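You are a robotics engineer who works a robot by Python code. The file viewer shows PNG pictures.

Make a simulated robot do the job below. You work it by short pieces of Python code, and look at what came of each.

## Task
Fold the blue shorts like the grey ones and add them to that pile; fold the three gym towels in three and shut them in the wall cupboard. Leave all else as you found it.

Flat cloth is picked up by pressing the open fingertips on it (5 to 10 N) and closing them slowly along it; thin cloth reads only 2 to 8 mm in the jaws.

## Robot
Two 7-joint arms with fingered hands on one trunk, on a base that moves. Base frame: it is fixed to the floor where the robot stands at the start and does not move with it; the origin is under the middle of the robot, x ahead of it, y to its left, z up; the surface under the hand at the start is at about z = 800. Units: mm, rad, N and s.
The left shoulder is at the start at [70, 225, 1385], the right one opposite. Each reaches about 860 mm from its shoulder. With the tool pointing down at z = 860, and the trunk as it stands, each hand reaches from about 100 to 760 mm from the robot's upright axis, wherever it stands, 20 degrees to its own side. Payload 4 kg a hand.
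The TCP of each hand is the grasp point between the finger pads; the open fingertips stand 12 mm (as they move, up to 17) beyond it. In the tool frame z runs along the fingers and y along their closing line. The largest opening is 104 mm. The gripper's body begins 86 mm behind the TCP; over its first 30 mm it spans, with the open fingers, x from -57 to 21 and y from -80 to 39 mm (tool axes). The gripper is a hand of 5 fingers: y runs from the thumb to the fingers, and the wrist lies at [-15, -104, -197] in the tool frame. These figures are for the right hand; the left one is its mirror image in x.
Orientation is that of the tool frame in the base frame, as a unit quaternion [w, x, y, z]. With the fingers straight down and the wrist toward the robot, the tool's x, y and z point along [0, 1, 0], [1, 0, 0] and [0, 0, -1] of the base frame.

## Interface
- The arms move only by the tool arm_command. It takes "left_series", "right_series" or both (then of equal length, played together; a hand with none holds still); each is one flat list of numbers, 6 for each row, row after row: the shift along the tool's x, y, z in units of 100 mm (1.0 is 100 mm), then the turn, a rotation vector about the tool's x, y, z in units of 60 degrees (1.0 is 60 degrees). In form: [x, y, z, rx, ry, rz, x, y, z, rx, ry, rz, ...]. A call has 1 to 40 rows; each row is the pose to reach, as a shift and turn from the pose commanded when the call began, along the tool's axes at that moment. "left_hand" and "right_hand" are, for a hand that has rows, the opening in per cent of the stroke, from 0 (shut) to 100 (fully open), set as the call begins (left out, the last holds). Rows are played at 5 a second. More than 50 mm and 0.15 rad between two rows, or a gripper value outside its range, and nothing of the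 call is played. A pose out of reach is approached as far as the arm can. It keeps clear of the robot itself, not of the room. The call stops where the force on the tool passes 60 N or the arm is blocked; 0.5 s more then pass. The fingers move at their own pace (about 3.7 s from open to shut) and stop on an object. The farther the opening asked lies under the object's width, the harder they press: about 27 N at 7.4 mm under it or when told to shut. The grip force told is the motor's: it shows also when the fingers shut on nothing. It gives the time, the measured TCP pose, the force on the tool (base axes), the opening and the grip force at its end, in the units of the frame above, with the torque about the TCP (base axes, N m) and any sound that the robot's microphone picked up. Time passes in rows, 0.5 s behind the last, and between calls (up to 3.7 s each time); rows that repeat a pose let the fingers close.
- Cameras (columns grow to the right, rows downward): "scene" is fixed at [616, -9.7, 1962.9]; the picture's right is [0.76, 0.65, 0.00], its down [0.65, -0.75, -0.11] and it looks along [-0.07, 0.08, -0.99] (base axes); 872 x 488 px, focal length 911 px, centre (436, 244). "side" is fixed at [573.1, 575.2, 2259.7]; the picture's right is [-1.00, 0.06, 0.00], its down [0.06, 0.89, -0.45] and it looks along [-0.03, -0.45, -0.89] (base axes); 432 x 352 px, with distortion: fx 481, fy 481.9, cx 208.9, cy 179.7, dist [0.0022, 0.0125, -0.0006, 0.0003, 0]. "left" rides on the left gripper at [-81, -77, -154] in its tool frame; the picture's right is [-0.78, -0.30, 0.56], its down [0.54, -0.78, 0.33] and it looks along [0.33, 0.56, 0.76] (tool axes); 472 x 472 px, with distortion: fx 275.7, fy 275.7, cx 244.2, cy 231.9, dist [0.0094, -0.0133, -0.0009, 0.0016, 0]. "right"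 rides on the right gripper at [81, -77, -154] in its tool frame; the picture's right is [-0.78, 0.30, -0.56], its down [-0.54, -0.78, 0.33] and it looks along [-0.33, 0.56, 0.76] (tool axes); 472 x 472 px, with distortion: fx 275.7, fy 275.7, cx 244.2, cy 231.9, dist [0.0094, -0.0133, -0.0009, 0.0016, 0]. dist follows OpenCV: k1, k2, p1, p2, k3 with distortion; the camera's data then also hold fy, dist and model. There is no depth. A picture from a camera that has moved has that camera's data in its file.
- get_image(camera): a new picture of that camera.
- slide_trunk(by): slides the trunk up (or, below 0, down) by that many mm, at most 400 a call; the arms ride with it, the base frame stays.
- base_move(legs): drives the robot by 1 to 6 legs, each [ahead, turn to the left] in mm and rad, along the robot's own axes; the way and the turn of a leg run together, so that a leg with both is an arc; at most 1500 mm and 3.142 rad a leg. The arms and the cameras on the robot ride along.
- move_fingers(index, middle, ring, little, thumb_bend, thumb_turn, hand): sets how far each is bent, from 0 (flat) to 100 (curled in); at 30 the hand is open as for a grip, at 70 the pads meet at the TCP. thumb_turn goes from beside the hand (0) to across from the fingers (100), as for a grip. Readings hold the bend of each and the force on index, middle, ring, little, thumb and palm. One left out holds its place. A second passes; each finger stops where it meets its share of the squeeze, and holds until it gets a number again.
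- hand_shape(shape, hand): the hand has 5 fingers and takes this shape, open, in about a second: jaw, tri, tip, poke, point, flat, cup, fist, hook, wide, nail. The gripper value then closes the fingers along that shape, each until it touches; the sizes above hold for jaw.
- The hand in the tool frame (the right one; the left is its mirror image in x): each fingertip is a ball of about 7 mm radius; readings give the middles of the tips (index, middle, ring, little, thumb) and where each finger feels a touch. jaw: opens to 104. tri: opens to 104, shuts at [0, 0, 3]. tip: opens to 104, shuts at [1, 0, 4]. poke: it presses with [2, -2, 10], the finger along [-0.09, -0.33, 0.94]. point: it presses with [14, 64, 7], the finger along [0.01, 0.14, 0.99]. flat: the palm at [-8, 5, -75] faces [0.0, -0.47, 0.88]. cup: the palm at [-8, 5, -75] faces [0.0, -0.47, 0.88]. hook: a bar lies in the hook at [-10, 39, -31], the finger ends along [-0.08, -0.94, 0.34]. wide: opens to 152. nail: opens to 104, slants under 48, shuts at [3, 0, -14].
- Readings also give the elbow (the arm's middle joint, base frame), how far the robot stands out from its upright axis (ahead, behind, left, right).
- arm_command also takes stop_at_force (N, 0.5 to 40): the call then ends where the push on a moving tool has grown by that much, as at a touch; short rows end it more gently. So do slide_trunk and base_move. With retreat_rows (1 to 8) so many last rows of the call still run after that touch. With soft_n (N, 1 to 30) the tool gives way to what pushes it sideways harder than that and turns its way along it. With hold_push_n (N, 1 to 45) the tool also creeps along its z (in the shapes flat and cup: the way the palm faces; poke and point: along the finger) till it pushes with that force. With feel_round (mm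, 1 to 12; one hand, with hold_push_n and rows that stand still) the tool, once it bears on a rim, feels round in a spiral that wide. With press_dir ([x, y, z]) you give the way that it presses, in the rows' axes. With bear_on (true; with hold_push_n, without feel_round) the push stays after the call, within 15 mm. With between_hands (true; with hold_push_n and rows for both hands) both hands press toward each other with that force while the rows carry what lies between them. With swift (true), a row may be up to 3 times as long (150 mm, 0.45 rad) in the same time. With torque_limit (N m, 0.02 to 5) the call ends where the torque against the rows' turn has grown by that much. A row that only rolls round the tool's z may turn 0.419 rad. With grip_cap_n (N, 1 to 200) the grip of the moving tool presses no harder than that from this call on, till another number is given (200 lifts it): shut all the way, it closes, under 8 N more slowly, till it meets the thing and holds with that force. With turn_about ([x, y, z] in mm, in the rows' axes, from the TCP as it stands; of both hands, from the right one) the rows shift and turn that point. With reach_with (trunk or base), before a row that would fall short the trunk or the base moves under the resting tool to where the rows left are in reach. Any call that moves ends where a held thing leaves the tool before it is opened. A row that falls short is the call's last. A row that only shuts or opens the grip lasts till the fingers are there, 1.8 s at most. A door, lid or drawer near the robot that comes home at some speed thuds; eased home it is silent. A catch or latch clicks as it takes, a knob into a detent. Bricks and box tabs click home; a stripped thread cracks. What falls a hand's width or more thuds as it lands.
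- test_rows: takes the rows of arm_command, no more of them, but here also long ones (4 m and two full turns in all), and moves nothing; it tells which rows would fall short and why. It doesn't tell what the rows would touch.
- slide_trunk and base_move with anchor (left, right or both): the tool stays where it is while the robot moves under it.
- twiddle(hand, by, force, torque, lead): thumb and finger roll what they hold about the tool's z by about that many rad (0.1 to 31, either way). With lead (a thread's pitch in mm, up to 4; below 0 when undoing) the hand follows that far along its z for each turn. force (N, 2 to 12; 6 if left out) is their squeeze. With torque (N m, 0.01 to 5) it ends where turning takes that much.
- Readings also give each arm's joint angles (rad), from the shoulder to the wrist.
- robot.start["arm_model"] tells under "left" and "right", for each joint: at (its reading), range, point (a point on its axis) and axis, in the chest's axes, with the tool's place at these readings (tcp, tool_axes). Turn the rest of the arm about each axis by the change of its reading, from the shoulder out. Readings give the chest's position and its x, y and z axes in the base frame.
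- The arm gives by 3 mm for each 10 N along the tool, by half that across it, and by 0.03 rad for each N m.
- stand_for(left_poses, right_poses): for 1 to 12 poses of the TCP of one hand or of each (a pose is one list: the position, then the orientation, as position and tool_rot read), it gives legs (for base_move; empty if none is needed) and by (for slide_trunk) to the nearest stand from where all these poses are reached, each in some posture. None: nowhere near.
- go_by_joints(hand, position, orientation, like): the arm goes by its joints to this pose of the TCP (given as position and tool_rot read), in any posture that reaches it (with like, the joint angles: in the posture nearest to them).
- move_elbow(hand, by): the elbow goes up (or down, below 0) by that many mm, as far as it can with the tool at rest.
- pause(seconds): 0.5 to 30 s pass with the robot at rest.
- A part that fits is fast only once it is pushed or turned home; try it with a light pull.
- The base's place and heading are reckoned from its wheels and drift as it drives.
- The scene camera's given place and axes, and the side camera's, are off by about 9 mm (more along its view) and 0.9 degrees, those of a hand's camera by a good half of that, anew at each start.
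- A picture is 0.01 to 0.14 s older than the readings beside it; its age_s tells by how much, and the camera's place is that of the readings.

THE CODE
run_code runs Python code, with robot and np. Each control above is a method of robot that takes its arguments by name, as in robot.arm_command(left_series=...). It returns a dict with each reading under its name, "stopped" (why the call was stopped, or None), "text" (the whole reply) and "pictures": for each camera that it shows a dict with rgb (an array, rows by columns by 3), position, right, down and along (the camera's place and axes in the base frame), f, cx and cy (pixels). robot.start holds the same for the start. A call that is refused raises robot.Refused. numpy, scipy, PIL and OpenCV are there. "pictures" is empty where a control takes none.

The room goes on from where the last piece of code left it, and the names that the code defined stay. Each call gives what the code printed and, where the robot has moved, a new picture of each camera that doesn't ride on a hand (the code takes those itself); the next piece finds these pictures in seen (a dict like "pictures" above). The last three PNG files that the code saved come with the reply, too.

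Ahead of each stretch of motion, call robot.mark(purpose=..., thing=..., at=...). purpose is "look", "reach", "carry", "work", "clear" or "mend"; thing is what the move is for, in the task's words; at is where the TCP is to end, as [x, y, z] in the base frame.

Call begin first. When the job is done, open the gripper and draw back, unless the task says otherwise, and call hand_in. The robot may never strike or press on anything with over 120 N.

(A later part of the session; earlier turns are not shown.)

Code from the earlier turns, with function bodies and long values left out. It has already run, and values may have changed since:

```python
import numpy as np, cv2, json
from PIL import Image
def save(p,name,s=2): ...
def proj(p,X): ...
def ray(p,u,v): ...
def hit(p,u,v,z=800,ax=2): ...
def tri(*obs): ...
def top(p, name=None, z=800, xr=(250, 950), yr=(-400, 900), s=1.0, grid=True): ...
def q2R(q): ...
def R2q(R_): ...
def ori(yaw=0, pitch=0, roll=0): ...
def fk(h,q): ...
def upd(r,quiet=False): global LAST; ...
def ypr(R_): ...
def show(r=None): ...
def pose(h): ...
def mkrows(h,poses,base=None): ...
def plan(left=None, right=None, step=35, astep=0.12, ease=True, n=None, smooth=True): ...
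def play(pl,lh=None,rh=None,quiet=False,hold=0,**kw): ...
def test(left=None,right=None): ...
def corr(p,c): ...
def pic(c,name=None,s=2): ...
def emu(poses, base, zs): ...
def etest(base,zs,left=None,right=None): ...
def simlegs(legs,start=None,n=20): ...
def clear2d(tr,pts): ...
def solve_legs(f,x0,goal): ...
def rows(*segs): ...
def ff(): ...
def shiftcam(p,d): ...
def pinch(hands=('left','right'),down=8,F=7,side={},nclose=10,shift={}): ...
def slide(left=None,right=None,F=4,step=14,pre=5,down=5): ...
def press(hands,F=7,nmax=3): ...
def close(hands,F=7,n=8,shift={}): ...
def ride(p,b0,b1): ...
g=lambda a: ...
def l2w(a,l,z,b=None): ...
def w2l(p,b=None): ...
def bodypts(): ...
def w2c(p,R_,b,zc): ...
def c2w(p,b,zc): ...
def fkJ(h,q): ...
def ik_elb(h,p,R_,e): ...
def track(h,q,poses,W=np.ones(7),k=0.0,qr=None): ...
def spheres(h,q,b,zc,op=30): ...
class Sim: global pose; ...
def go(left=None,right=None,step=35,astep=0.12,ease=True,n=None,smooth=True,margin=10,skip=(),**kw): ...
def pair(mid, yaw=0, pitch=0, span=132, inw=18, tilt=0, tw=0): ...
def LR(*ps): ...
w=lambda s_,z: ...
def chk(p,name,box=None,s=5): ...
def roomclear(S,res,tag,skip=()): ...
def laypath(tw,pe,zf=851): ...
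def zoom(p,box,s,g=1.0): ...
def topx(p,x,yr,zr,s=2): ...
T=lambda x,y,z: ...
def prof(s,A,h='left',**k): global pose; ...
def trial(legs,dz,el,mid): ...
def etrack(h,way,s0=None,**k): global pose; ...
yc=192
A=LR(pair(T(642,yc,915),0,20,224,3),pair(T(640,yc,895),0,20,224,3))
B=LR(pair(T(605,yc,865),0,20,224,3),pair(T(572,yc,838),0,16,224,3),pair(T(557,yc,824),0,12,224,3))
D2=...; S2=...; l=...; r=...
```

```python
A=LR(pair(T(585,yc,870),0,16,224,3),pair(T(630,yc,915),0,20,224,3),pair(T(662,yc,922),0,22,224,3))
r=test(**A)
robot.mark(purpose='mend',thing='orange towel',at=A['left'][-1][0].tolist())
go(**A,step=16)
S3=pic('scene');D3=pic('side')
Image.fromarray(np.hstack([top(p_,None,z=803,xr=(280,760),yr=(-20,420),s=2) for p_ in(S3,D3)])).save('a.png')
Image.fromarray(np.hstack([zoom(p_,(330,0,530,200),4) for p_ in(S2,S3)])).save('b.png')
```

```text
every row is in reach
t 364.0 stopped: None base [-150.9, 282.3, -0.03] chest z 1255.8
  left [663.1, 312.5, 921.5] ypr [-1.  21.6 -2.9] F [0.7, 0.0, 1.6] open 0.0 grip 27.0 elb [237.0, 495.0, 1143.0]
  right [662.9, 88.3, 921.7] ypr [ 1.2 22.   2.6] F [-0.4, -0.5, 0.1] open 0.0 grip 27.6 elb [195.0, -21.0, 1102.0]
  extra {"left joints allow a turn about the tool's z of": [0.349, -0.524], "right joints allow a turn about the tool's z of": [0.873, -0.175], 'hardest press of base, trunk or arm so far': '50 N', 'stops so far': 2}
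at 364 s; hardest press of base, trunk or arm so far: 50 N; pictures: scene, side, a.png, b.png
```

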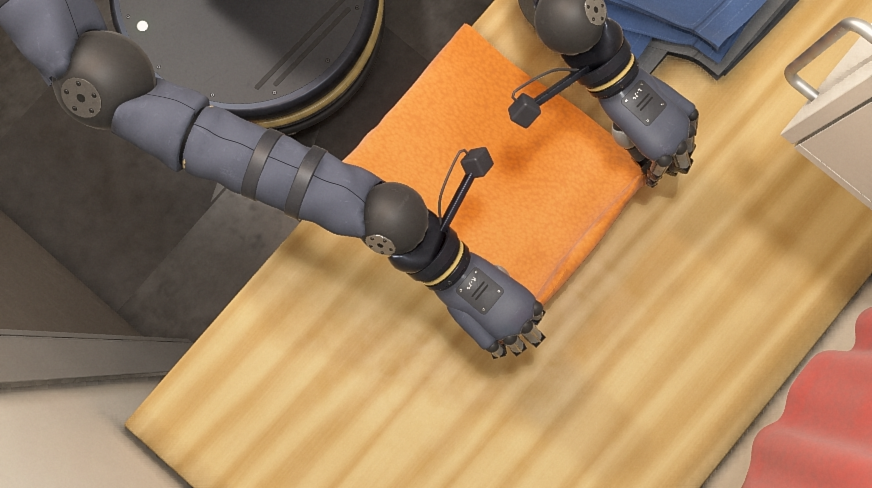

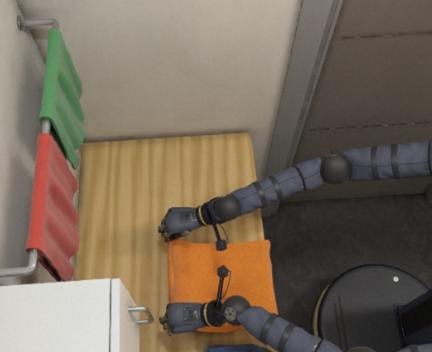

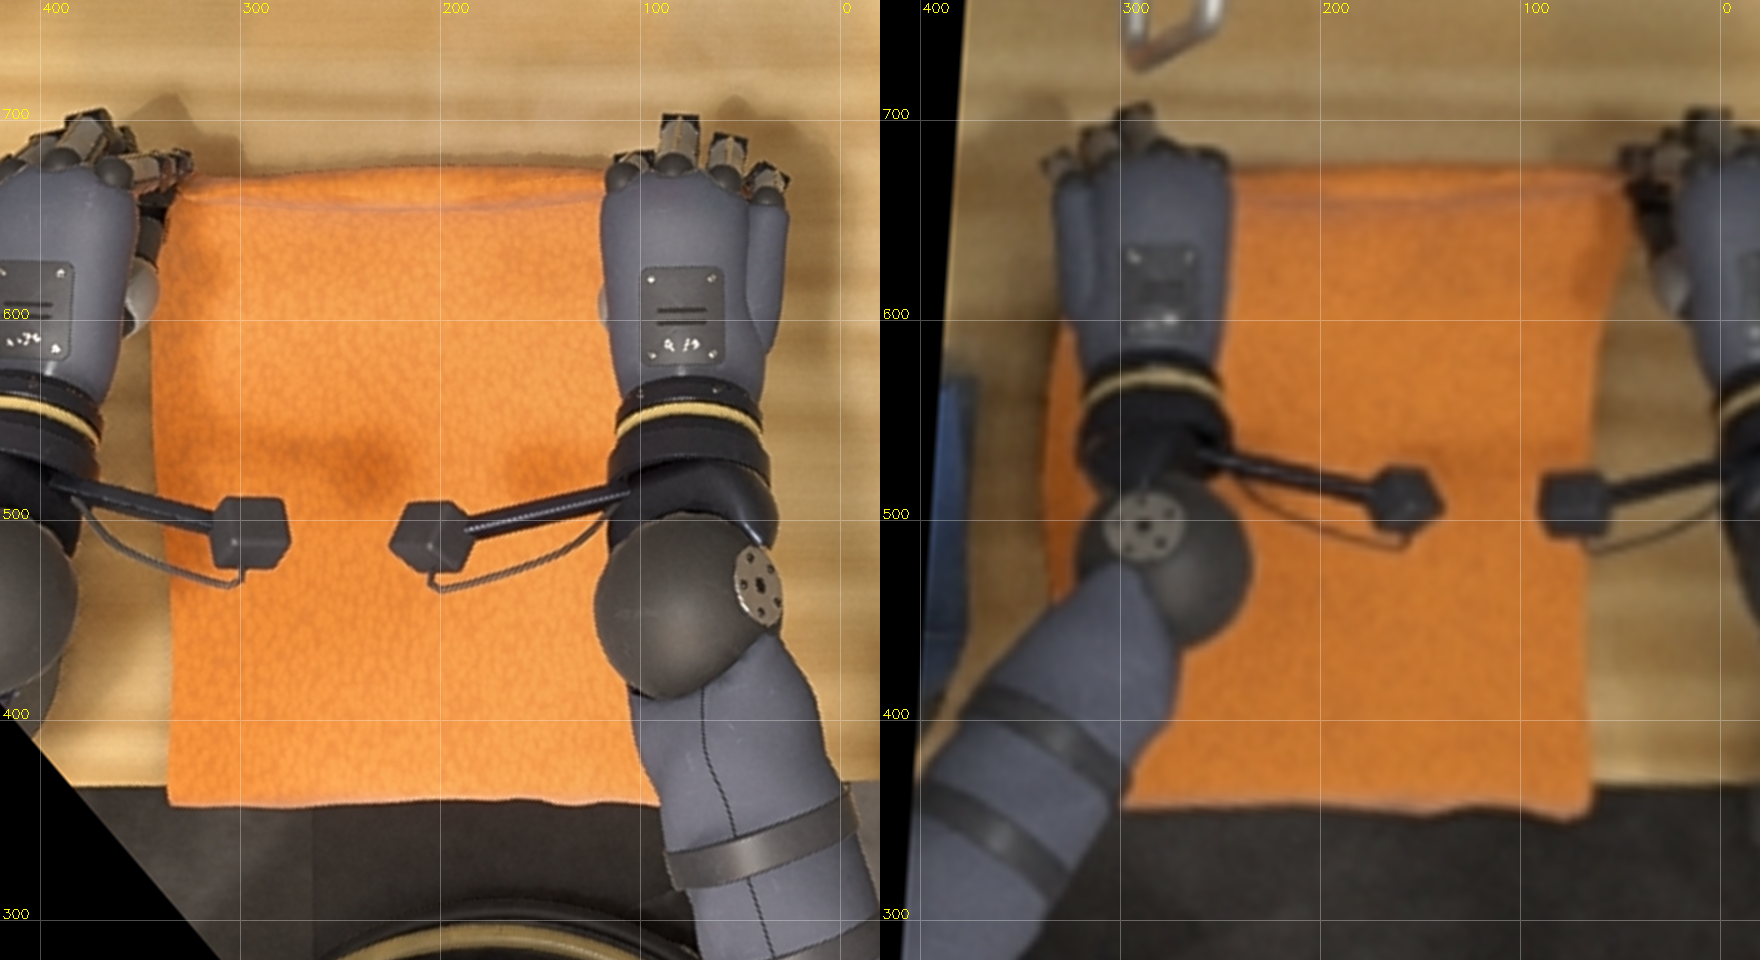

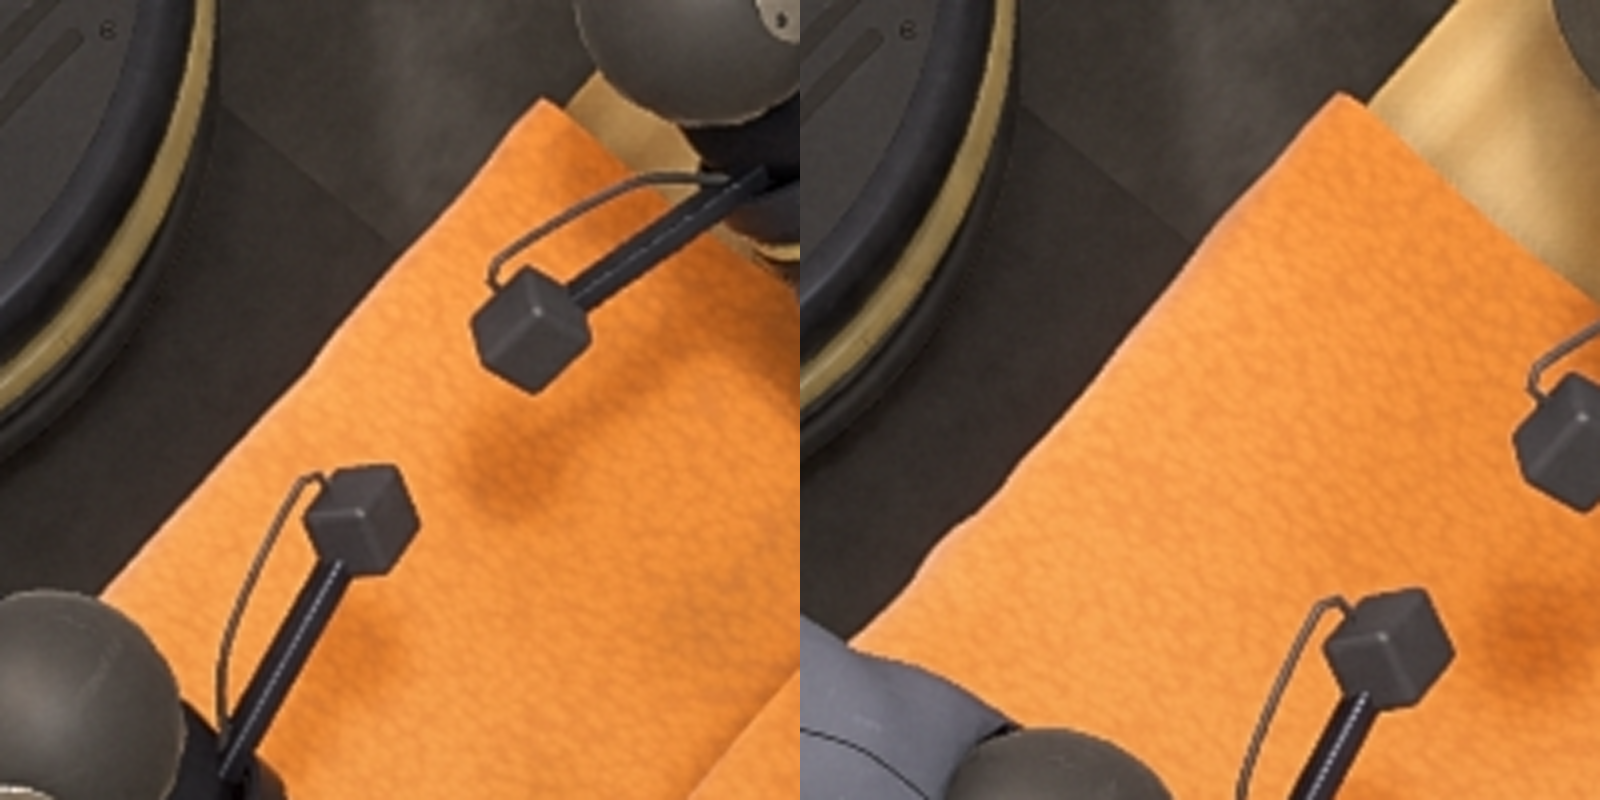

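```python
A=LR(pair(T(672,yc,985),0,26,224,3))
r=test(**A)
go(**A,step=14)
S4=pic('scene');D4=pic('side')
Image.fromarray(np.hstack([top(p_,None,z=803,xr=(280,760),yr=(-20,420),s=2) for p_ in(S4,D4)])).save('a.png')
def shift(pa,pb,xr,yr,m=130):
    g=lambda p_,xr_,yr_:cv2.cvtColor(top(p_,None,z=803,xr=xr_,yr=yr_,s=2,grid=False),cv2.COLOR_RGB2GRAY).astype(np.float32)
    hp=lambda a:a-cv2.GaussianBlur(a,(0,0),6)
    a=hp(g(pa,xr,yr));b=hp(g(pb,(xr[0]-20,xr[1]+m),(yr[0]-15,yr[1]+15)))
    c=cv2.matchTemplate(b,a,cv2.TM_CCOEFF_NORMED);_,v,_,(j,i)=cv2.minMaxLoc(c);return round(v,2),m-i/2,15-j/2
print(shift(S2,S3,(372,410),(160,200)),shift(S2,S3,(372,410),(275,320)),shift(S3,S4,(372,420),(160,300)))
```

```text
every row is in reach
t 366.7 stopped: None base [-150.9, 282.3, -0.03] chest z 1254.9
  left [672.7, 312.4, 984.6] ypr [-1.4 26.2 -2.7] F [0.3, 0.5, 1.5] open 0.0 grip 27.2 elb [244.0, 518.0, 1166.0]
  right [673.4, 88.0, 984.4] ypr [ 1.2 26.4  2.7] F [-0.2, -0.2, 0.3] open 0.0 grip 27.5 elb [198.0, -38.0, 1117.0]
  extra {"left joints allow a turn about the tool's z of": [0.349, -0.698], "right joints allow a turn about the tool's z of": [1.047, -0.175], 'hardest press of base, trunk or arm so far': '50 N', 'stops so far': 2}
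(0.7, 81.5, 15.0) (0.29, 59.0, 14.0) (0.18, 62.0, 0.5)
at 367 s; hardest press of base, trunk or arm so far: 50 N; pictures: scene, side, a.png
```

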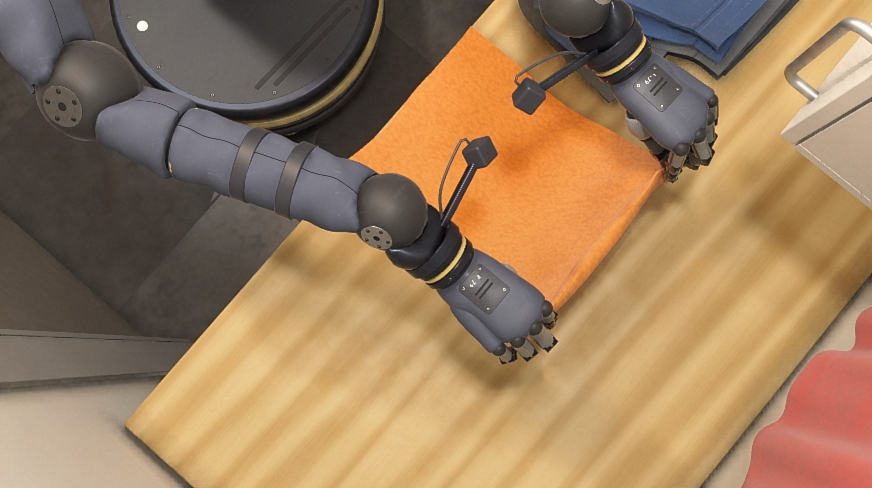

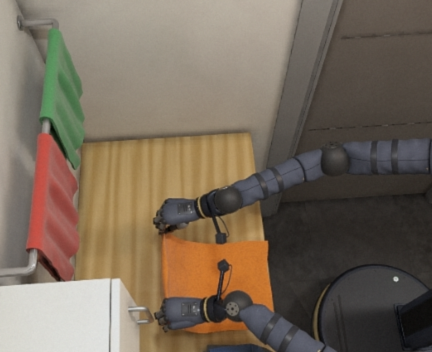

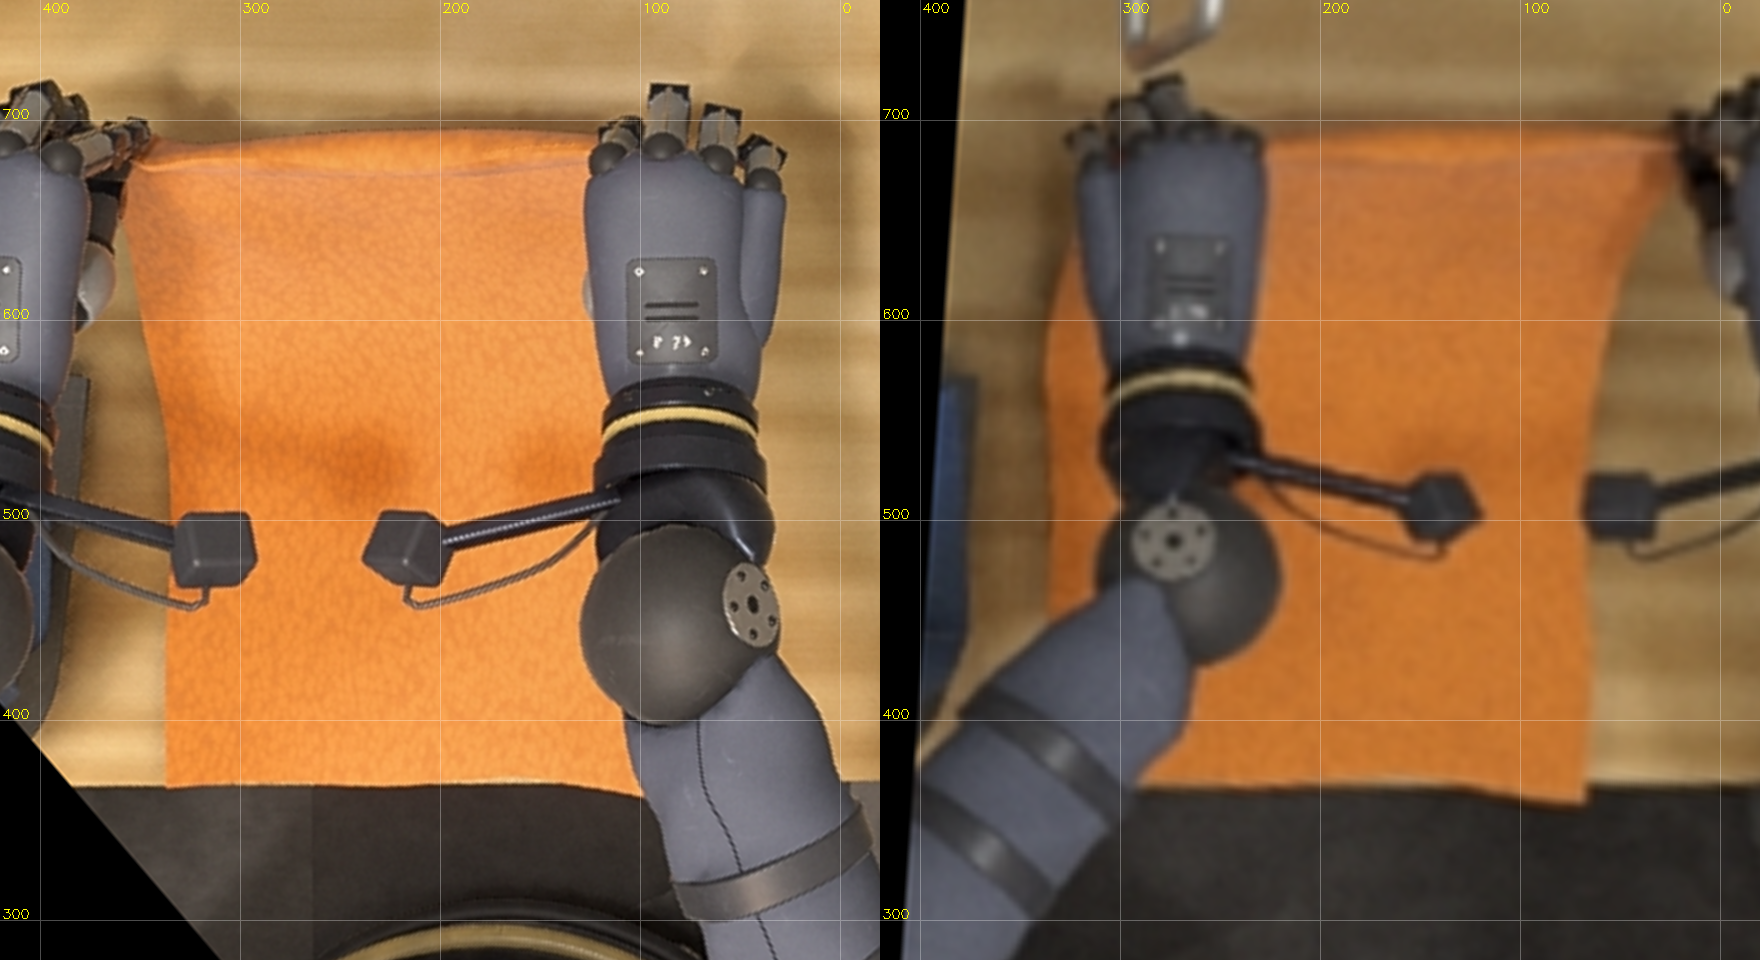

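```python
A=LR(*[pair(T(x,yc,z),0,p_,224,3) for x,z,p_ in((666,925,20),(635,892,14),(590,866,6),(556,850,0))])
B=LR(*[pair(T(x,yc,z),0,p_,224,3) for x,z,p_ in((561,833,0),(574,821,0))])
r=test(left=A['left']+B['left'],right=A['right']+B['right'])
if 'every row' in r['text']:
    robot.mark(purpose='work',thing='orange towel',at=B['left'][-1][0].tolist())
    go(**A,step=18,quiet=True)
    l0=pic('left');r0=pic('right')
    go(**B,step=9)
    S2=pic('scene');D2=pic('side')
    Image.fromarray(np.hstack([top(p_,None,z=806,xr=(280,760),yr=(-20,420),s=2) for p_ in(S2,D2)])).save('a.png')
    l=pic('left');r=pic('right')
    Image.fromarray(np.vstack([np.hstack([l0['rgb'],r0['rgb']])[130:400],np.hstack([l['rgb'],r['rgb']])[130:400]])).resize((1888,1080),Image.LANCZOS).save('c.png')
```

```text
every row is in reach
t 371.7 stopped: None base [-151.0, 282.3, -0.03] chest z 1256.3
  left [573.7, 310.8, 822.6] ypr [-0.   0.1 -2.8] F [0.0, -0.7, 4.2] open 0.0 grip 26.9 elb [224.0, 501.0, 1114.0]
  right [574.7, 88.7, 823.3] ypr [0.1 0.1 2.8] F [-2.7, -0.9, 3.6] open 0.0 grip 27.5 elb [181.0, -28.0, 1082.0]
  extra {"left joints allow a turn about the tool's z of": [0.349, -0.524], "right joints allow a turn about the tool's z of": [0.873, -0.524], 'hardest press of base, trunk or arm so far': '50 N', 'stops so far': 2}
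at 372 s; hardest press of base, trunk or arm so far: 50 N; pictures: scene, side, a.png, c.png
```

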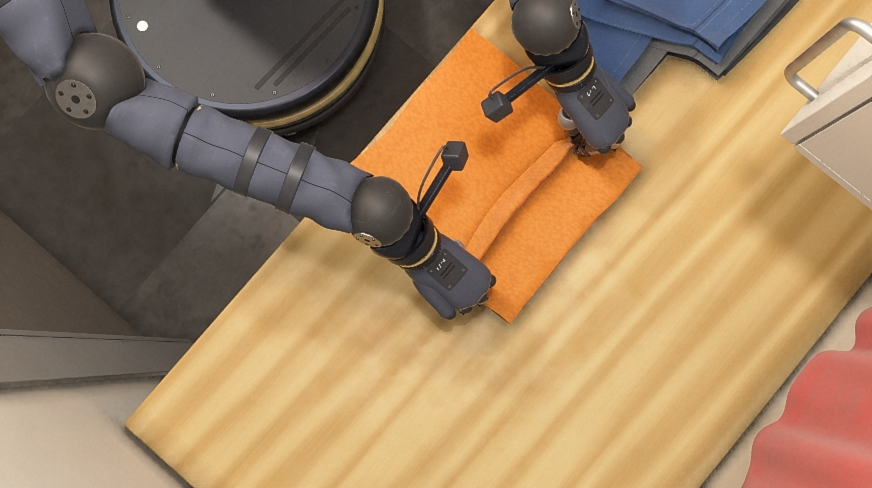

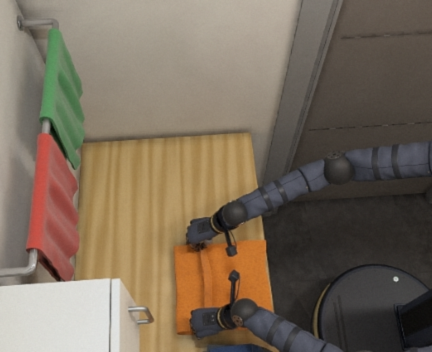

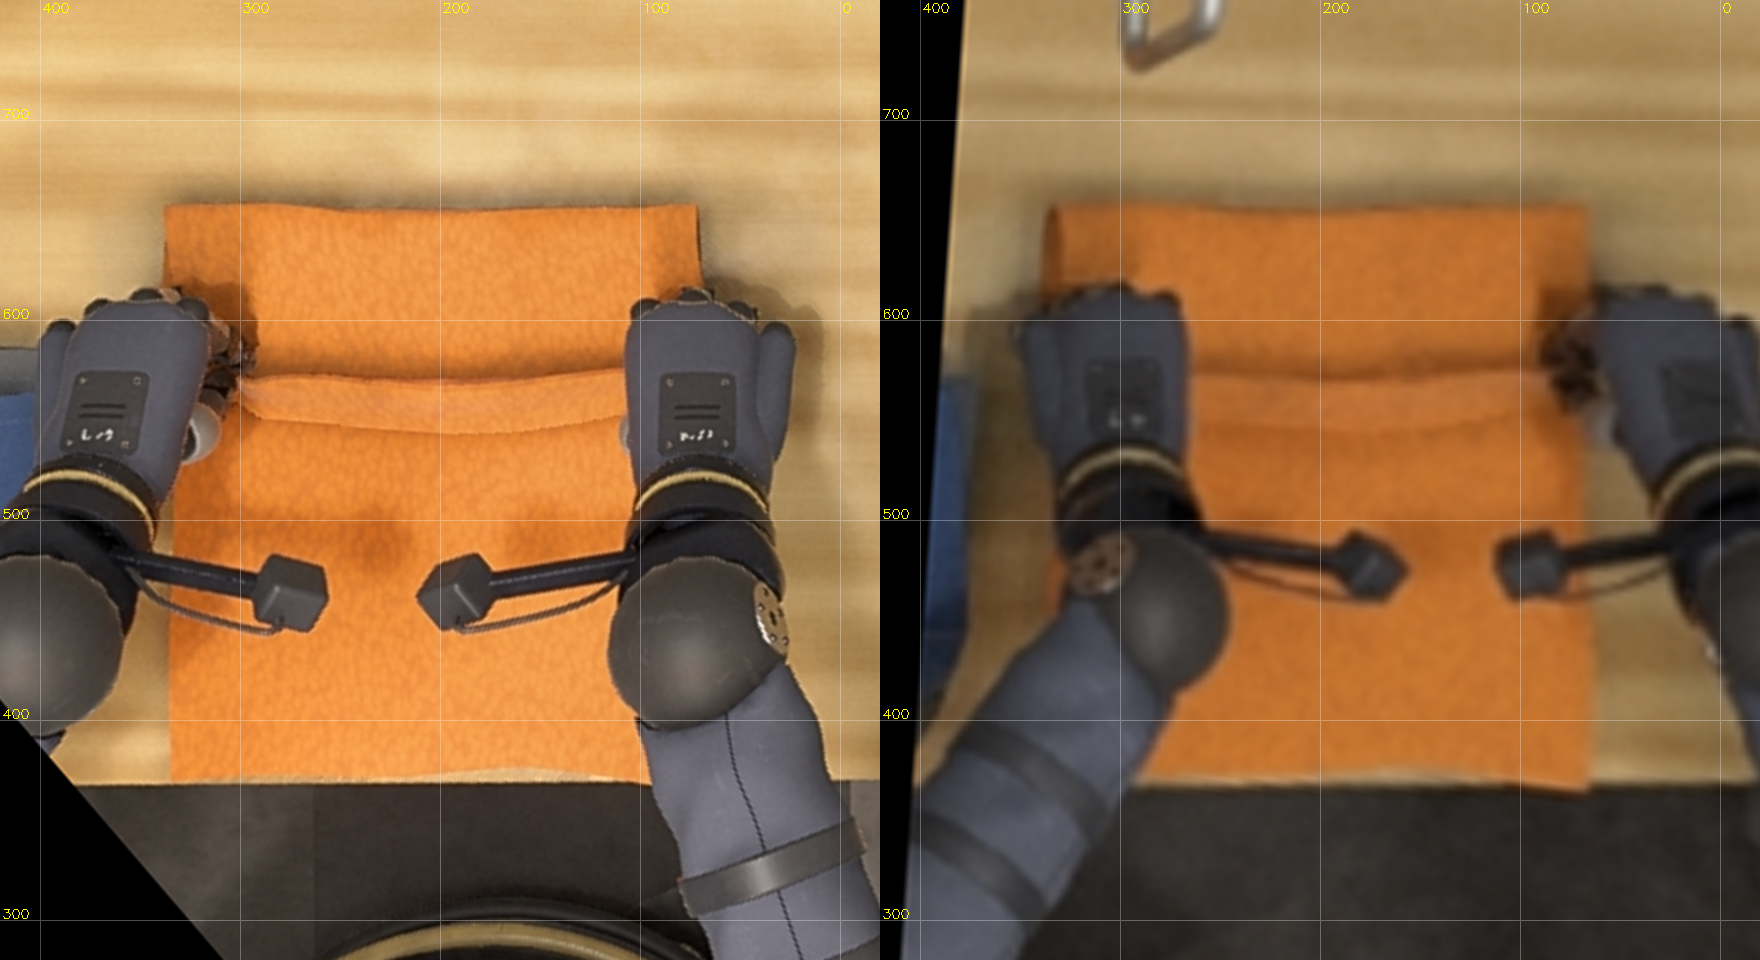

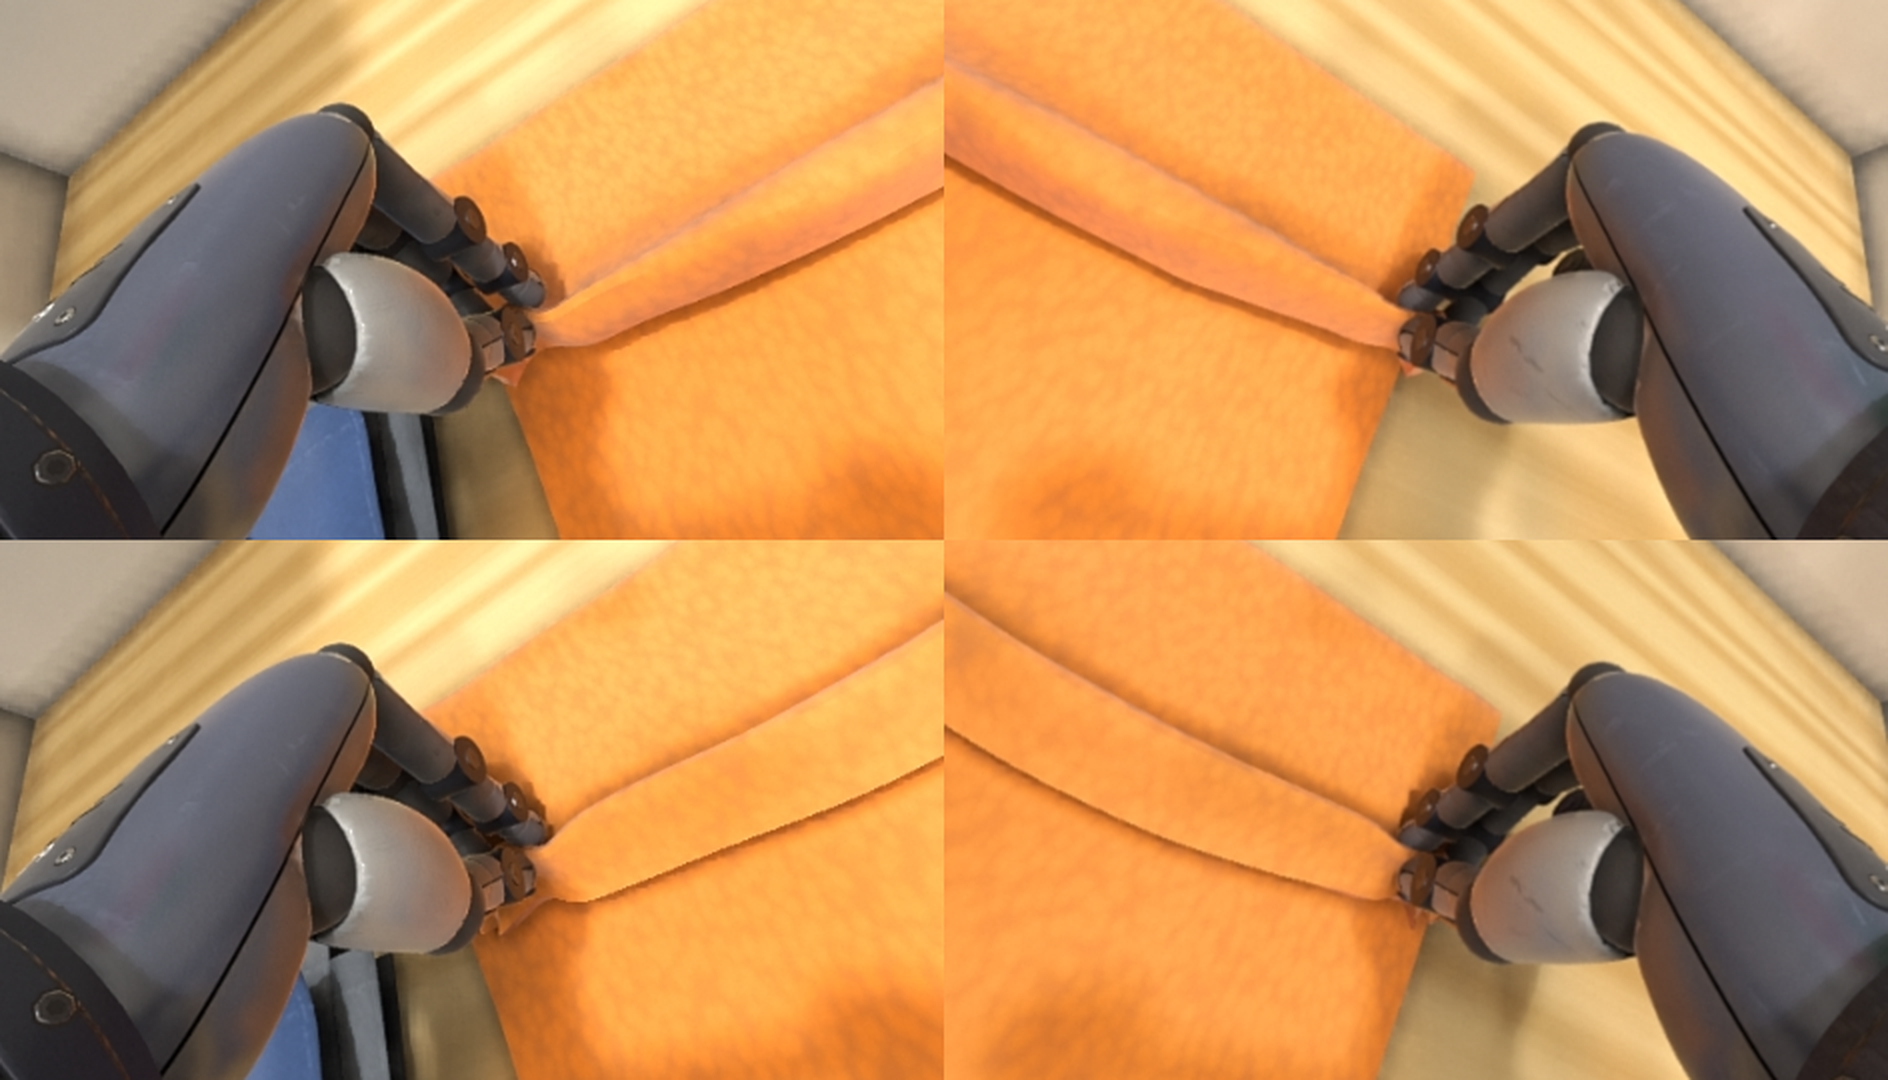

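```python
robot.mark(purpose='clear',thing='orange towel',at=T(540,304,850).tolist())
go(**LR(pair(T(560,yc,827),0,0,224,3)),step=8,quiet=True)
go(**LR(pair(T(550,yc,827),0,0,224,3)),n=5,lh=38,rh=38,quiet=True)
go(**LR(pair(T(520,yc,865),0,2,224,3)),step=20)
S2=pic('scene');D2=pic('side')
Image.fromarray(np.hstack([top(p_,None,z=806,xr=(280,760),yr=(-20,420),s=2) for p_ in(S2,D2)])).save('a.png')
l=pic('left');r=pic('right')
Image.fromarray(np.hstack([l['rgb'],r['rgb']])).resize((1700,850),Image.LANCZOS).save('c.png')
```

```text
t 375.8 stopped: None base [-151.0, 282.3, -0.03] chest z 1256.0
  left [520.2, 311.3, 865.0] ypr [-0.4  2.4 -2.7] F [0.7, 1.1, 1.8] open 39.9 grip 0.1 elb [219.0, 575.0, 1121.0]
  right [520.3, 88.8, 865.1] ypr [0.  1.8 2.9] F [-0.2, -1.6, -0.6] open 39.9 grip 0.1 elb [141.0, -92.0, 1066.0]
  extra {"left joints allow a turn about the tool's z of": [0.698, -1.222], "right joints allow a turn about the tool's z of": [1.571, -1.396], 'hardest press of base, trunk or arm so far': '50 N', 'stops so far': 2}
at 376 s; hardest press of base, trunk or arm so far: 50 N; pictures: scene, side, a.png, c.png
```

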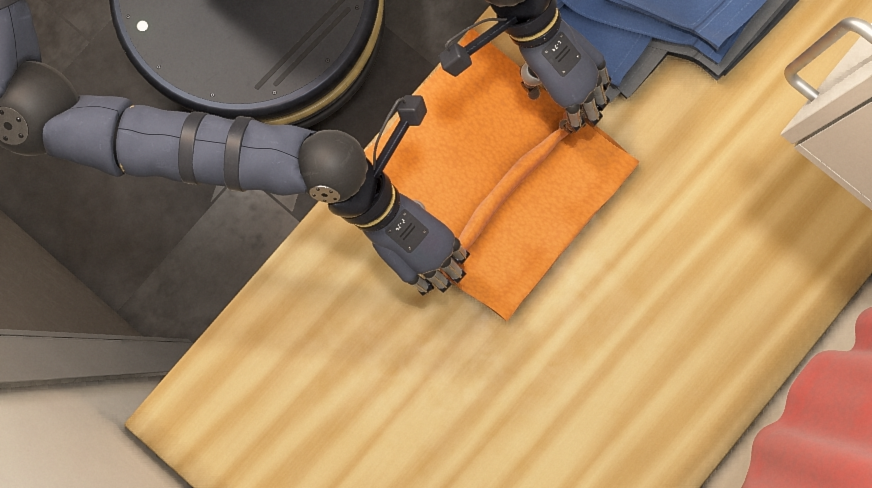

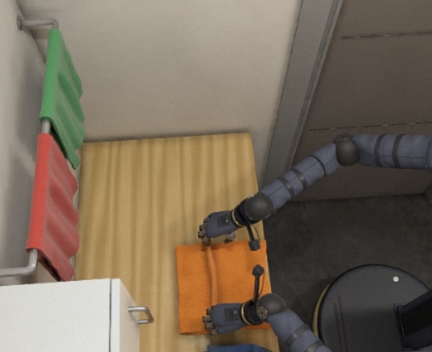

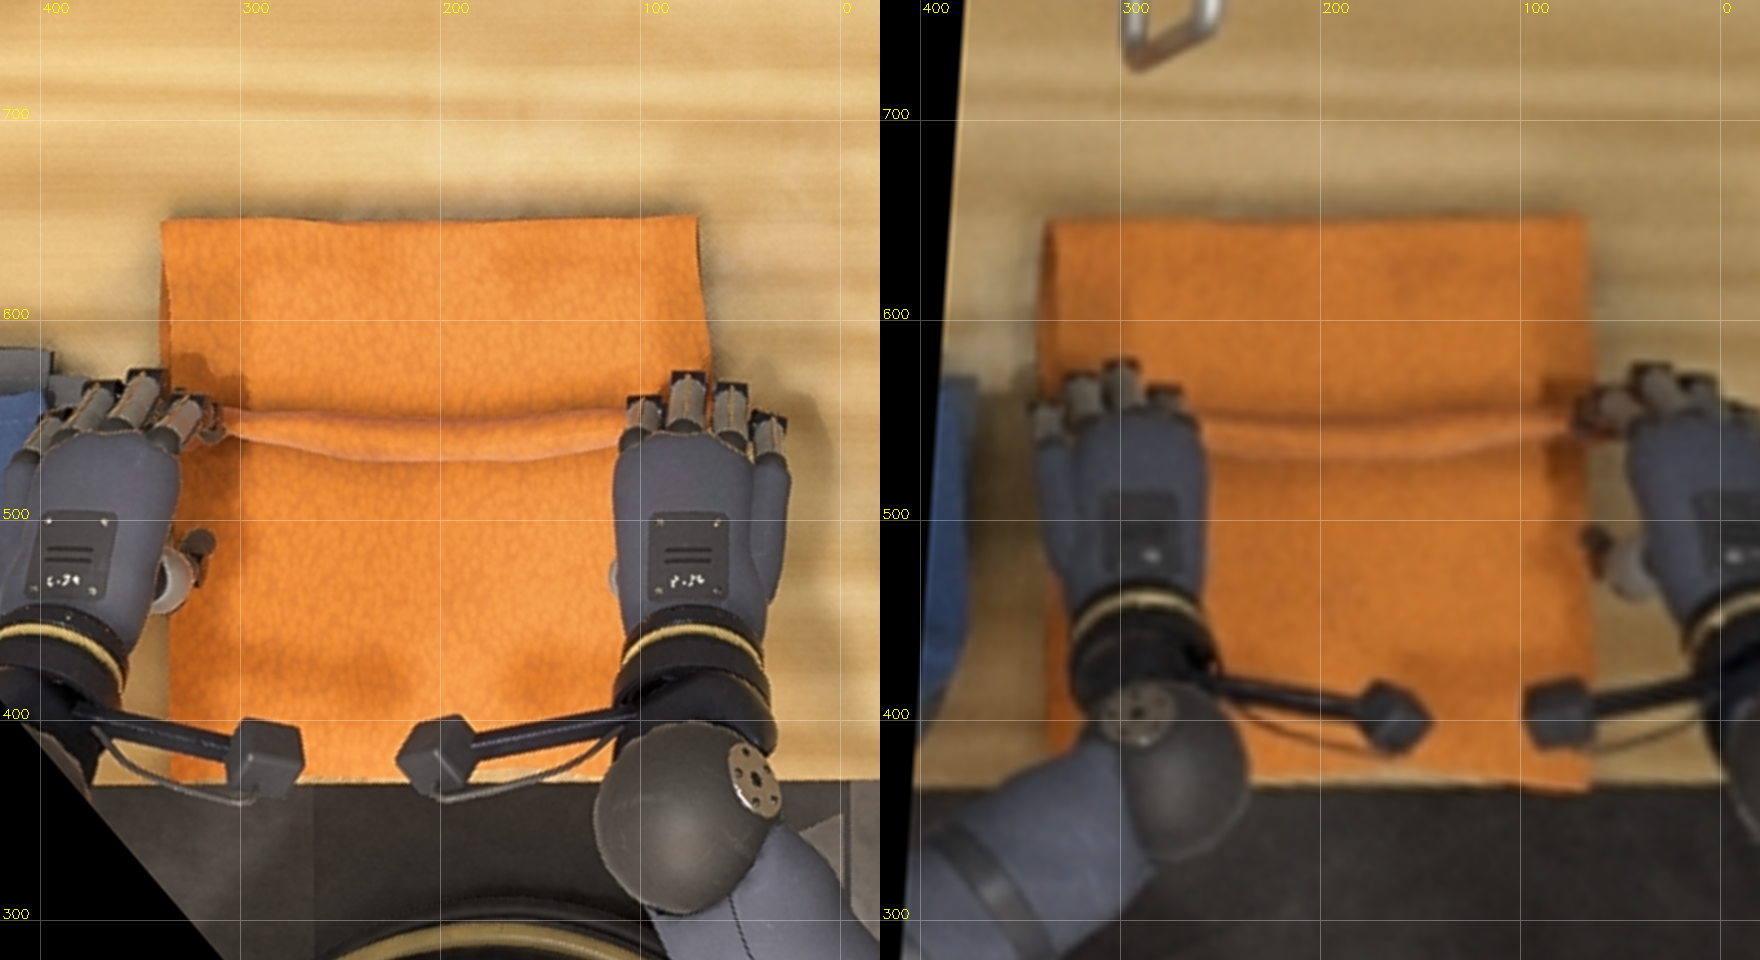

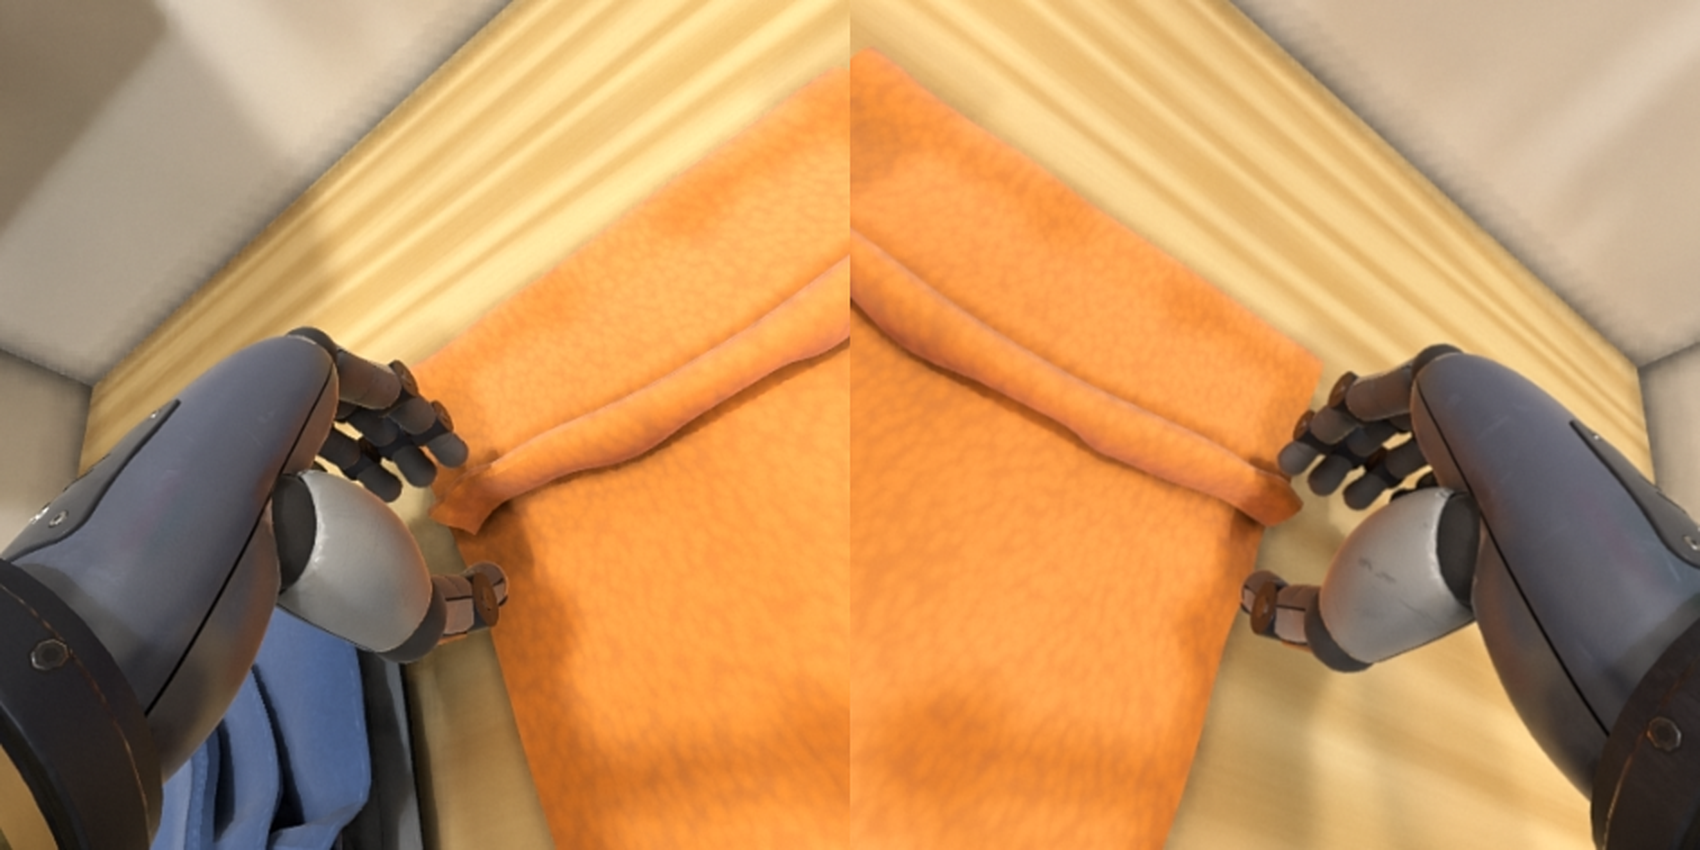

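```python
yc=200
robot.mark(purpose='mend',thing='orange towel',at=T(416,310,814).tolist())
go(**LR(pair(T(455,yc,850),0,1,216,4),pair(T(440,yc,819),0,0,212,4)),step=25,quiet=True)
slide(left=[(T(416,yc+106,819),None)],right=[(T(419,yc-106,819),None)],F=4,step=8,pre=4,down=4)
S2=pic('scene');D2=pic('side')
Image.fromarray(np.hstack([top(p_,None,z=803,xr=(280,760),yr=(-20,420),s=2) for p_ in(S2,D2)])).save('a.png')
```

```text
t 379.4 stopped: None base [-150.9, 282.3, -0.03] chest z 1255.7
  left [416.8, 314.1, 815.2] ypr [ 0.1  0.2 -3.9] F [3.8, -1.3, 4.0] open 40.1 grip 0.0 elb [186.0, 616.0, 1086.0]
  right [421.3, 101.8, 815.7] ypr [-0.1  0.3  4.1] F [0.5, -0.7, 2.9] open 40.3 grip 0.1 elb [80.0, -128.0, 1035.0]
  extra {"left joints allow a turn about the tool's z of": [0.873, -2.094], "right joints allow a turn about the tool's z of": [2.443, -2.269], 'hardest press of base, trunk or arm so far': '50 N', 'stops so far': 2}
at 379 s; hardest press of base, trunk or arm so far: 50 N; pictures: scene, side, a.png
```

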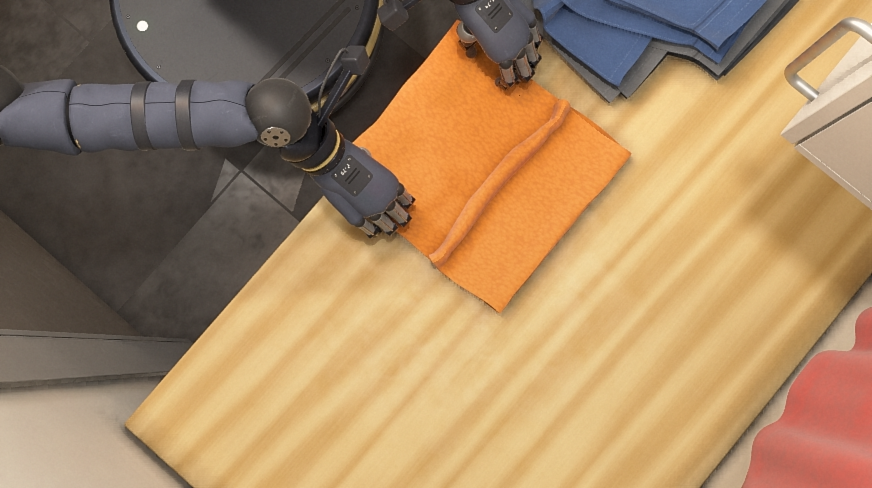

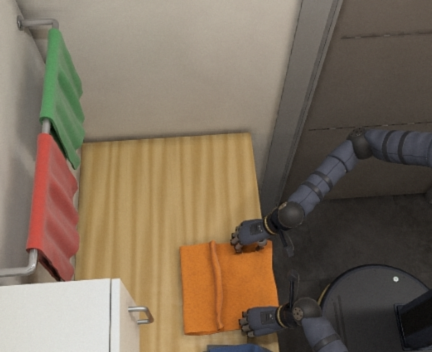

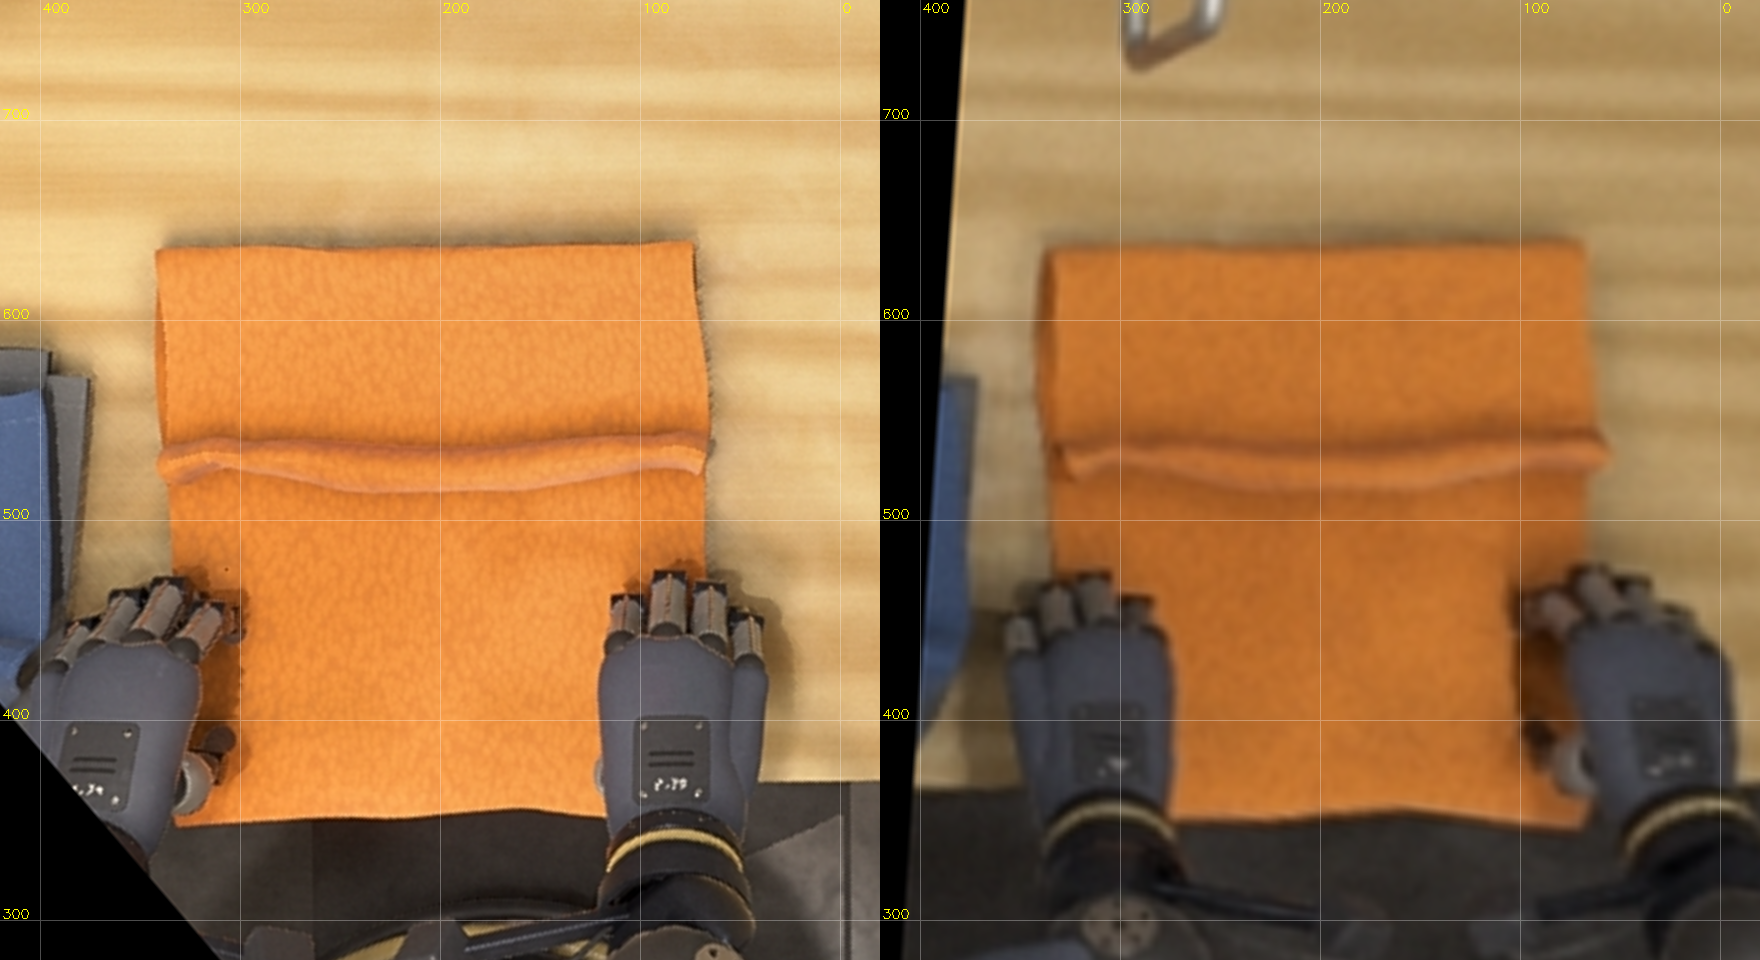

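```python
yc=200.5
A=LR(pair(T(400,yc,850),0,8,220,4),pair(T(325,yc,850),0,45,228,4),pair(T(315,yc,806),0,68,229,4),pair(T(335,yc,803),0,70,229,4))
s=Sim();prof(s,A).rep(45);r=test(**A)
robot.mark(purpose='reach',thing='orange towel',at=T(358,315,803).tolist())
go(**A,step=30,lh=36,rh=36,skip={('table','thumb'),('table','fing')})
S2=pic('scene');chk(S2,'a.png',s=4)
l=pic('left');r=pic('right')
Image.fromarray(np.hstack([l['rgb'],r['rgb']])).resize((1700,850),Image.LANCZOS).save('c.png')
```

```text
elb y [616, 635, 641, 637, 624, 591, 571] q6 [-1.16, -1.27, -1.38, -1.49, -1.57, -1.67, -1.69]
  clear {'self': (19, '0', 'cam/cam')} elb {'l': [96.0, 579.0, 982.0], 'r': [-74.0, -92.0, 960.0]} q6 [-1.69, -1.09] warn [] [] 0
every row is in reach
t 380.4 stopped: stopped in row 3 (left hand): the held thing left the tool; the commanded pose is now the measured one base [-150.9, 282.3, -0.03] chest z 1255.6
  left [400.9, 318.9, 847.9] ypr [-0.4  8.2 -4.1] F [1.2, 0.5, 2.9] open 38.8 grip 0.1 elb [174.0, 638.0, 1085.0]
  right [400.2, 98.3, 846.3] ypr [0.6 8.7 4.1] F [-0.6, -0.1, 1.0] open 37.6 grip 0.0 elb [49.0, -152.0, 1034.0]
  extra {"left joints allow a turn about the tool's z of": [1.222, -2.094], "right joints allow a turn about the tool's z of": [1.92, -0.873], 'hardest press of base, trunk or arm so far': '50 N', 'stops so far': 2, 'stopped in row 3 (left hand)': 'the held thing left the tool; the commanded pose is now the measured one'}
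box (308, 0, 567, 253) mm/px 0.322
at 380 s; hardest press of base, trunk or arm so far: 50 N; pictures: scene, side, a.png, c.png
```

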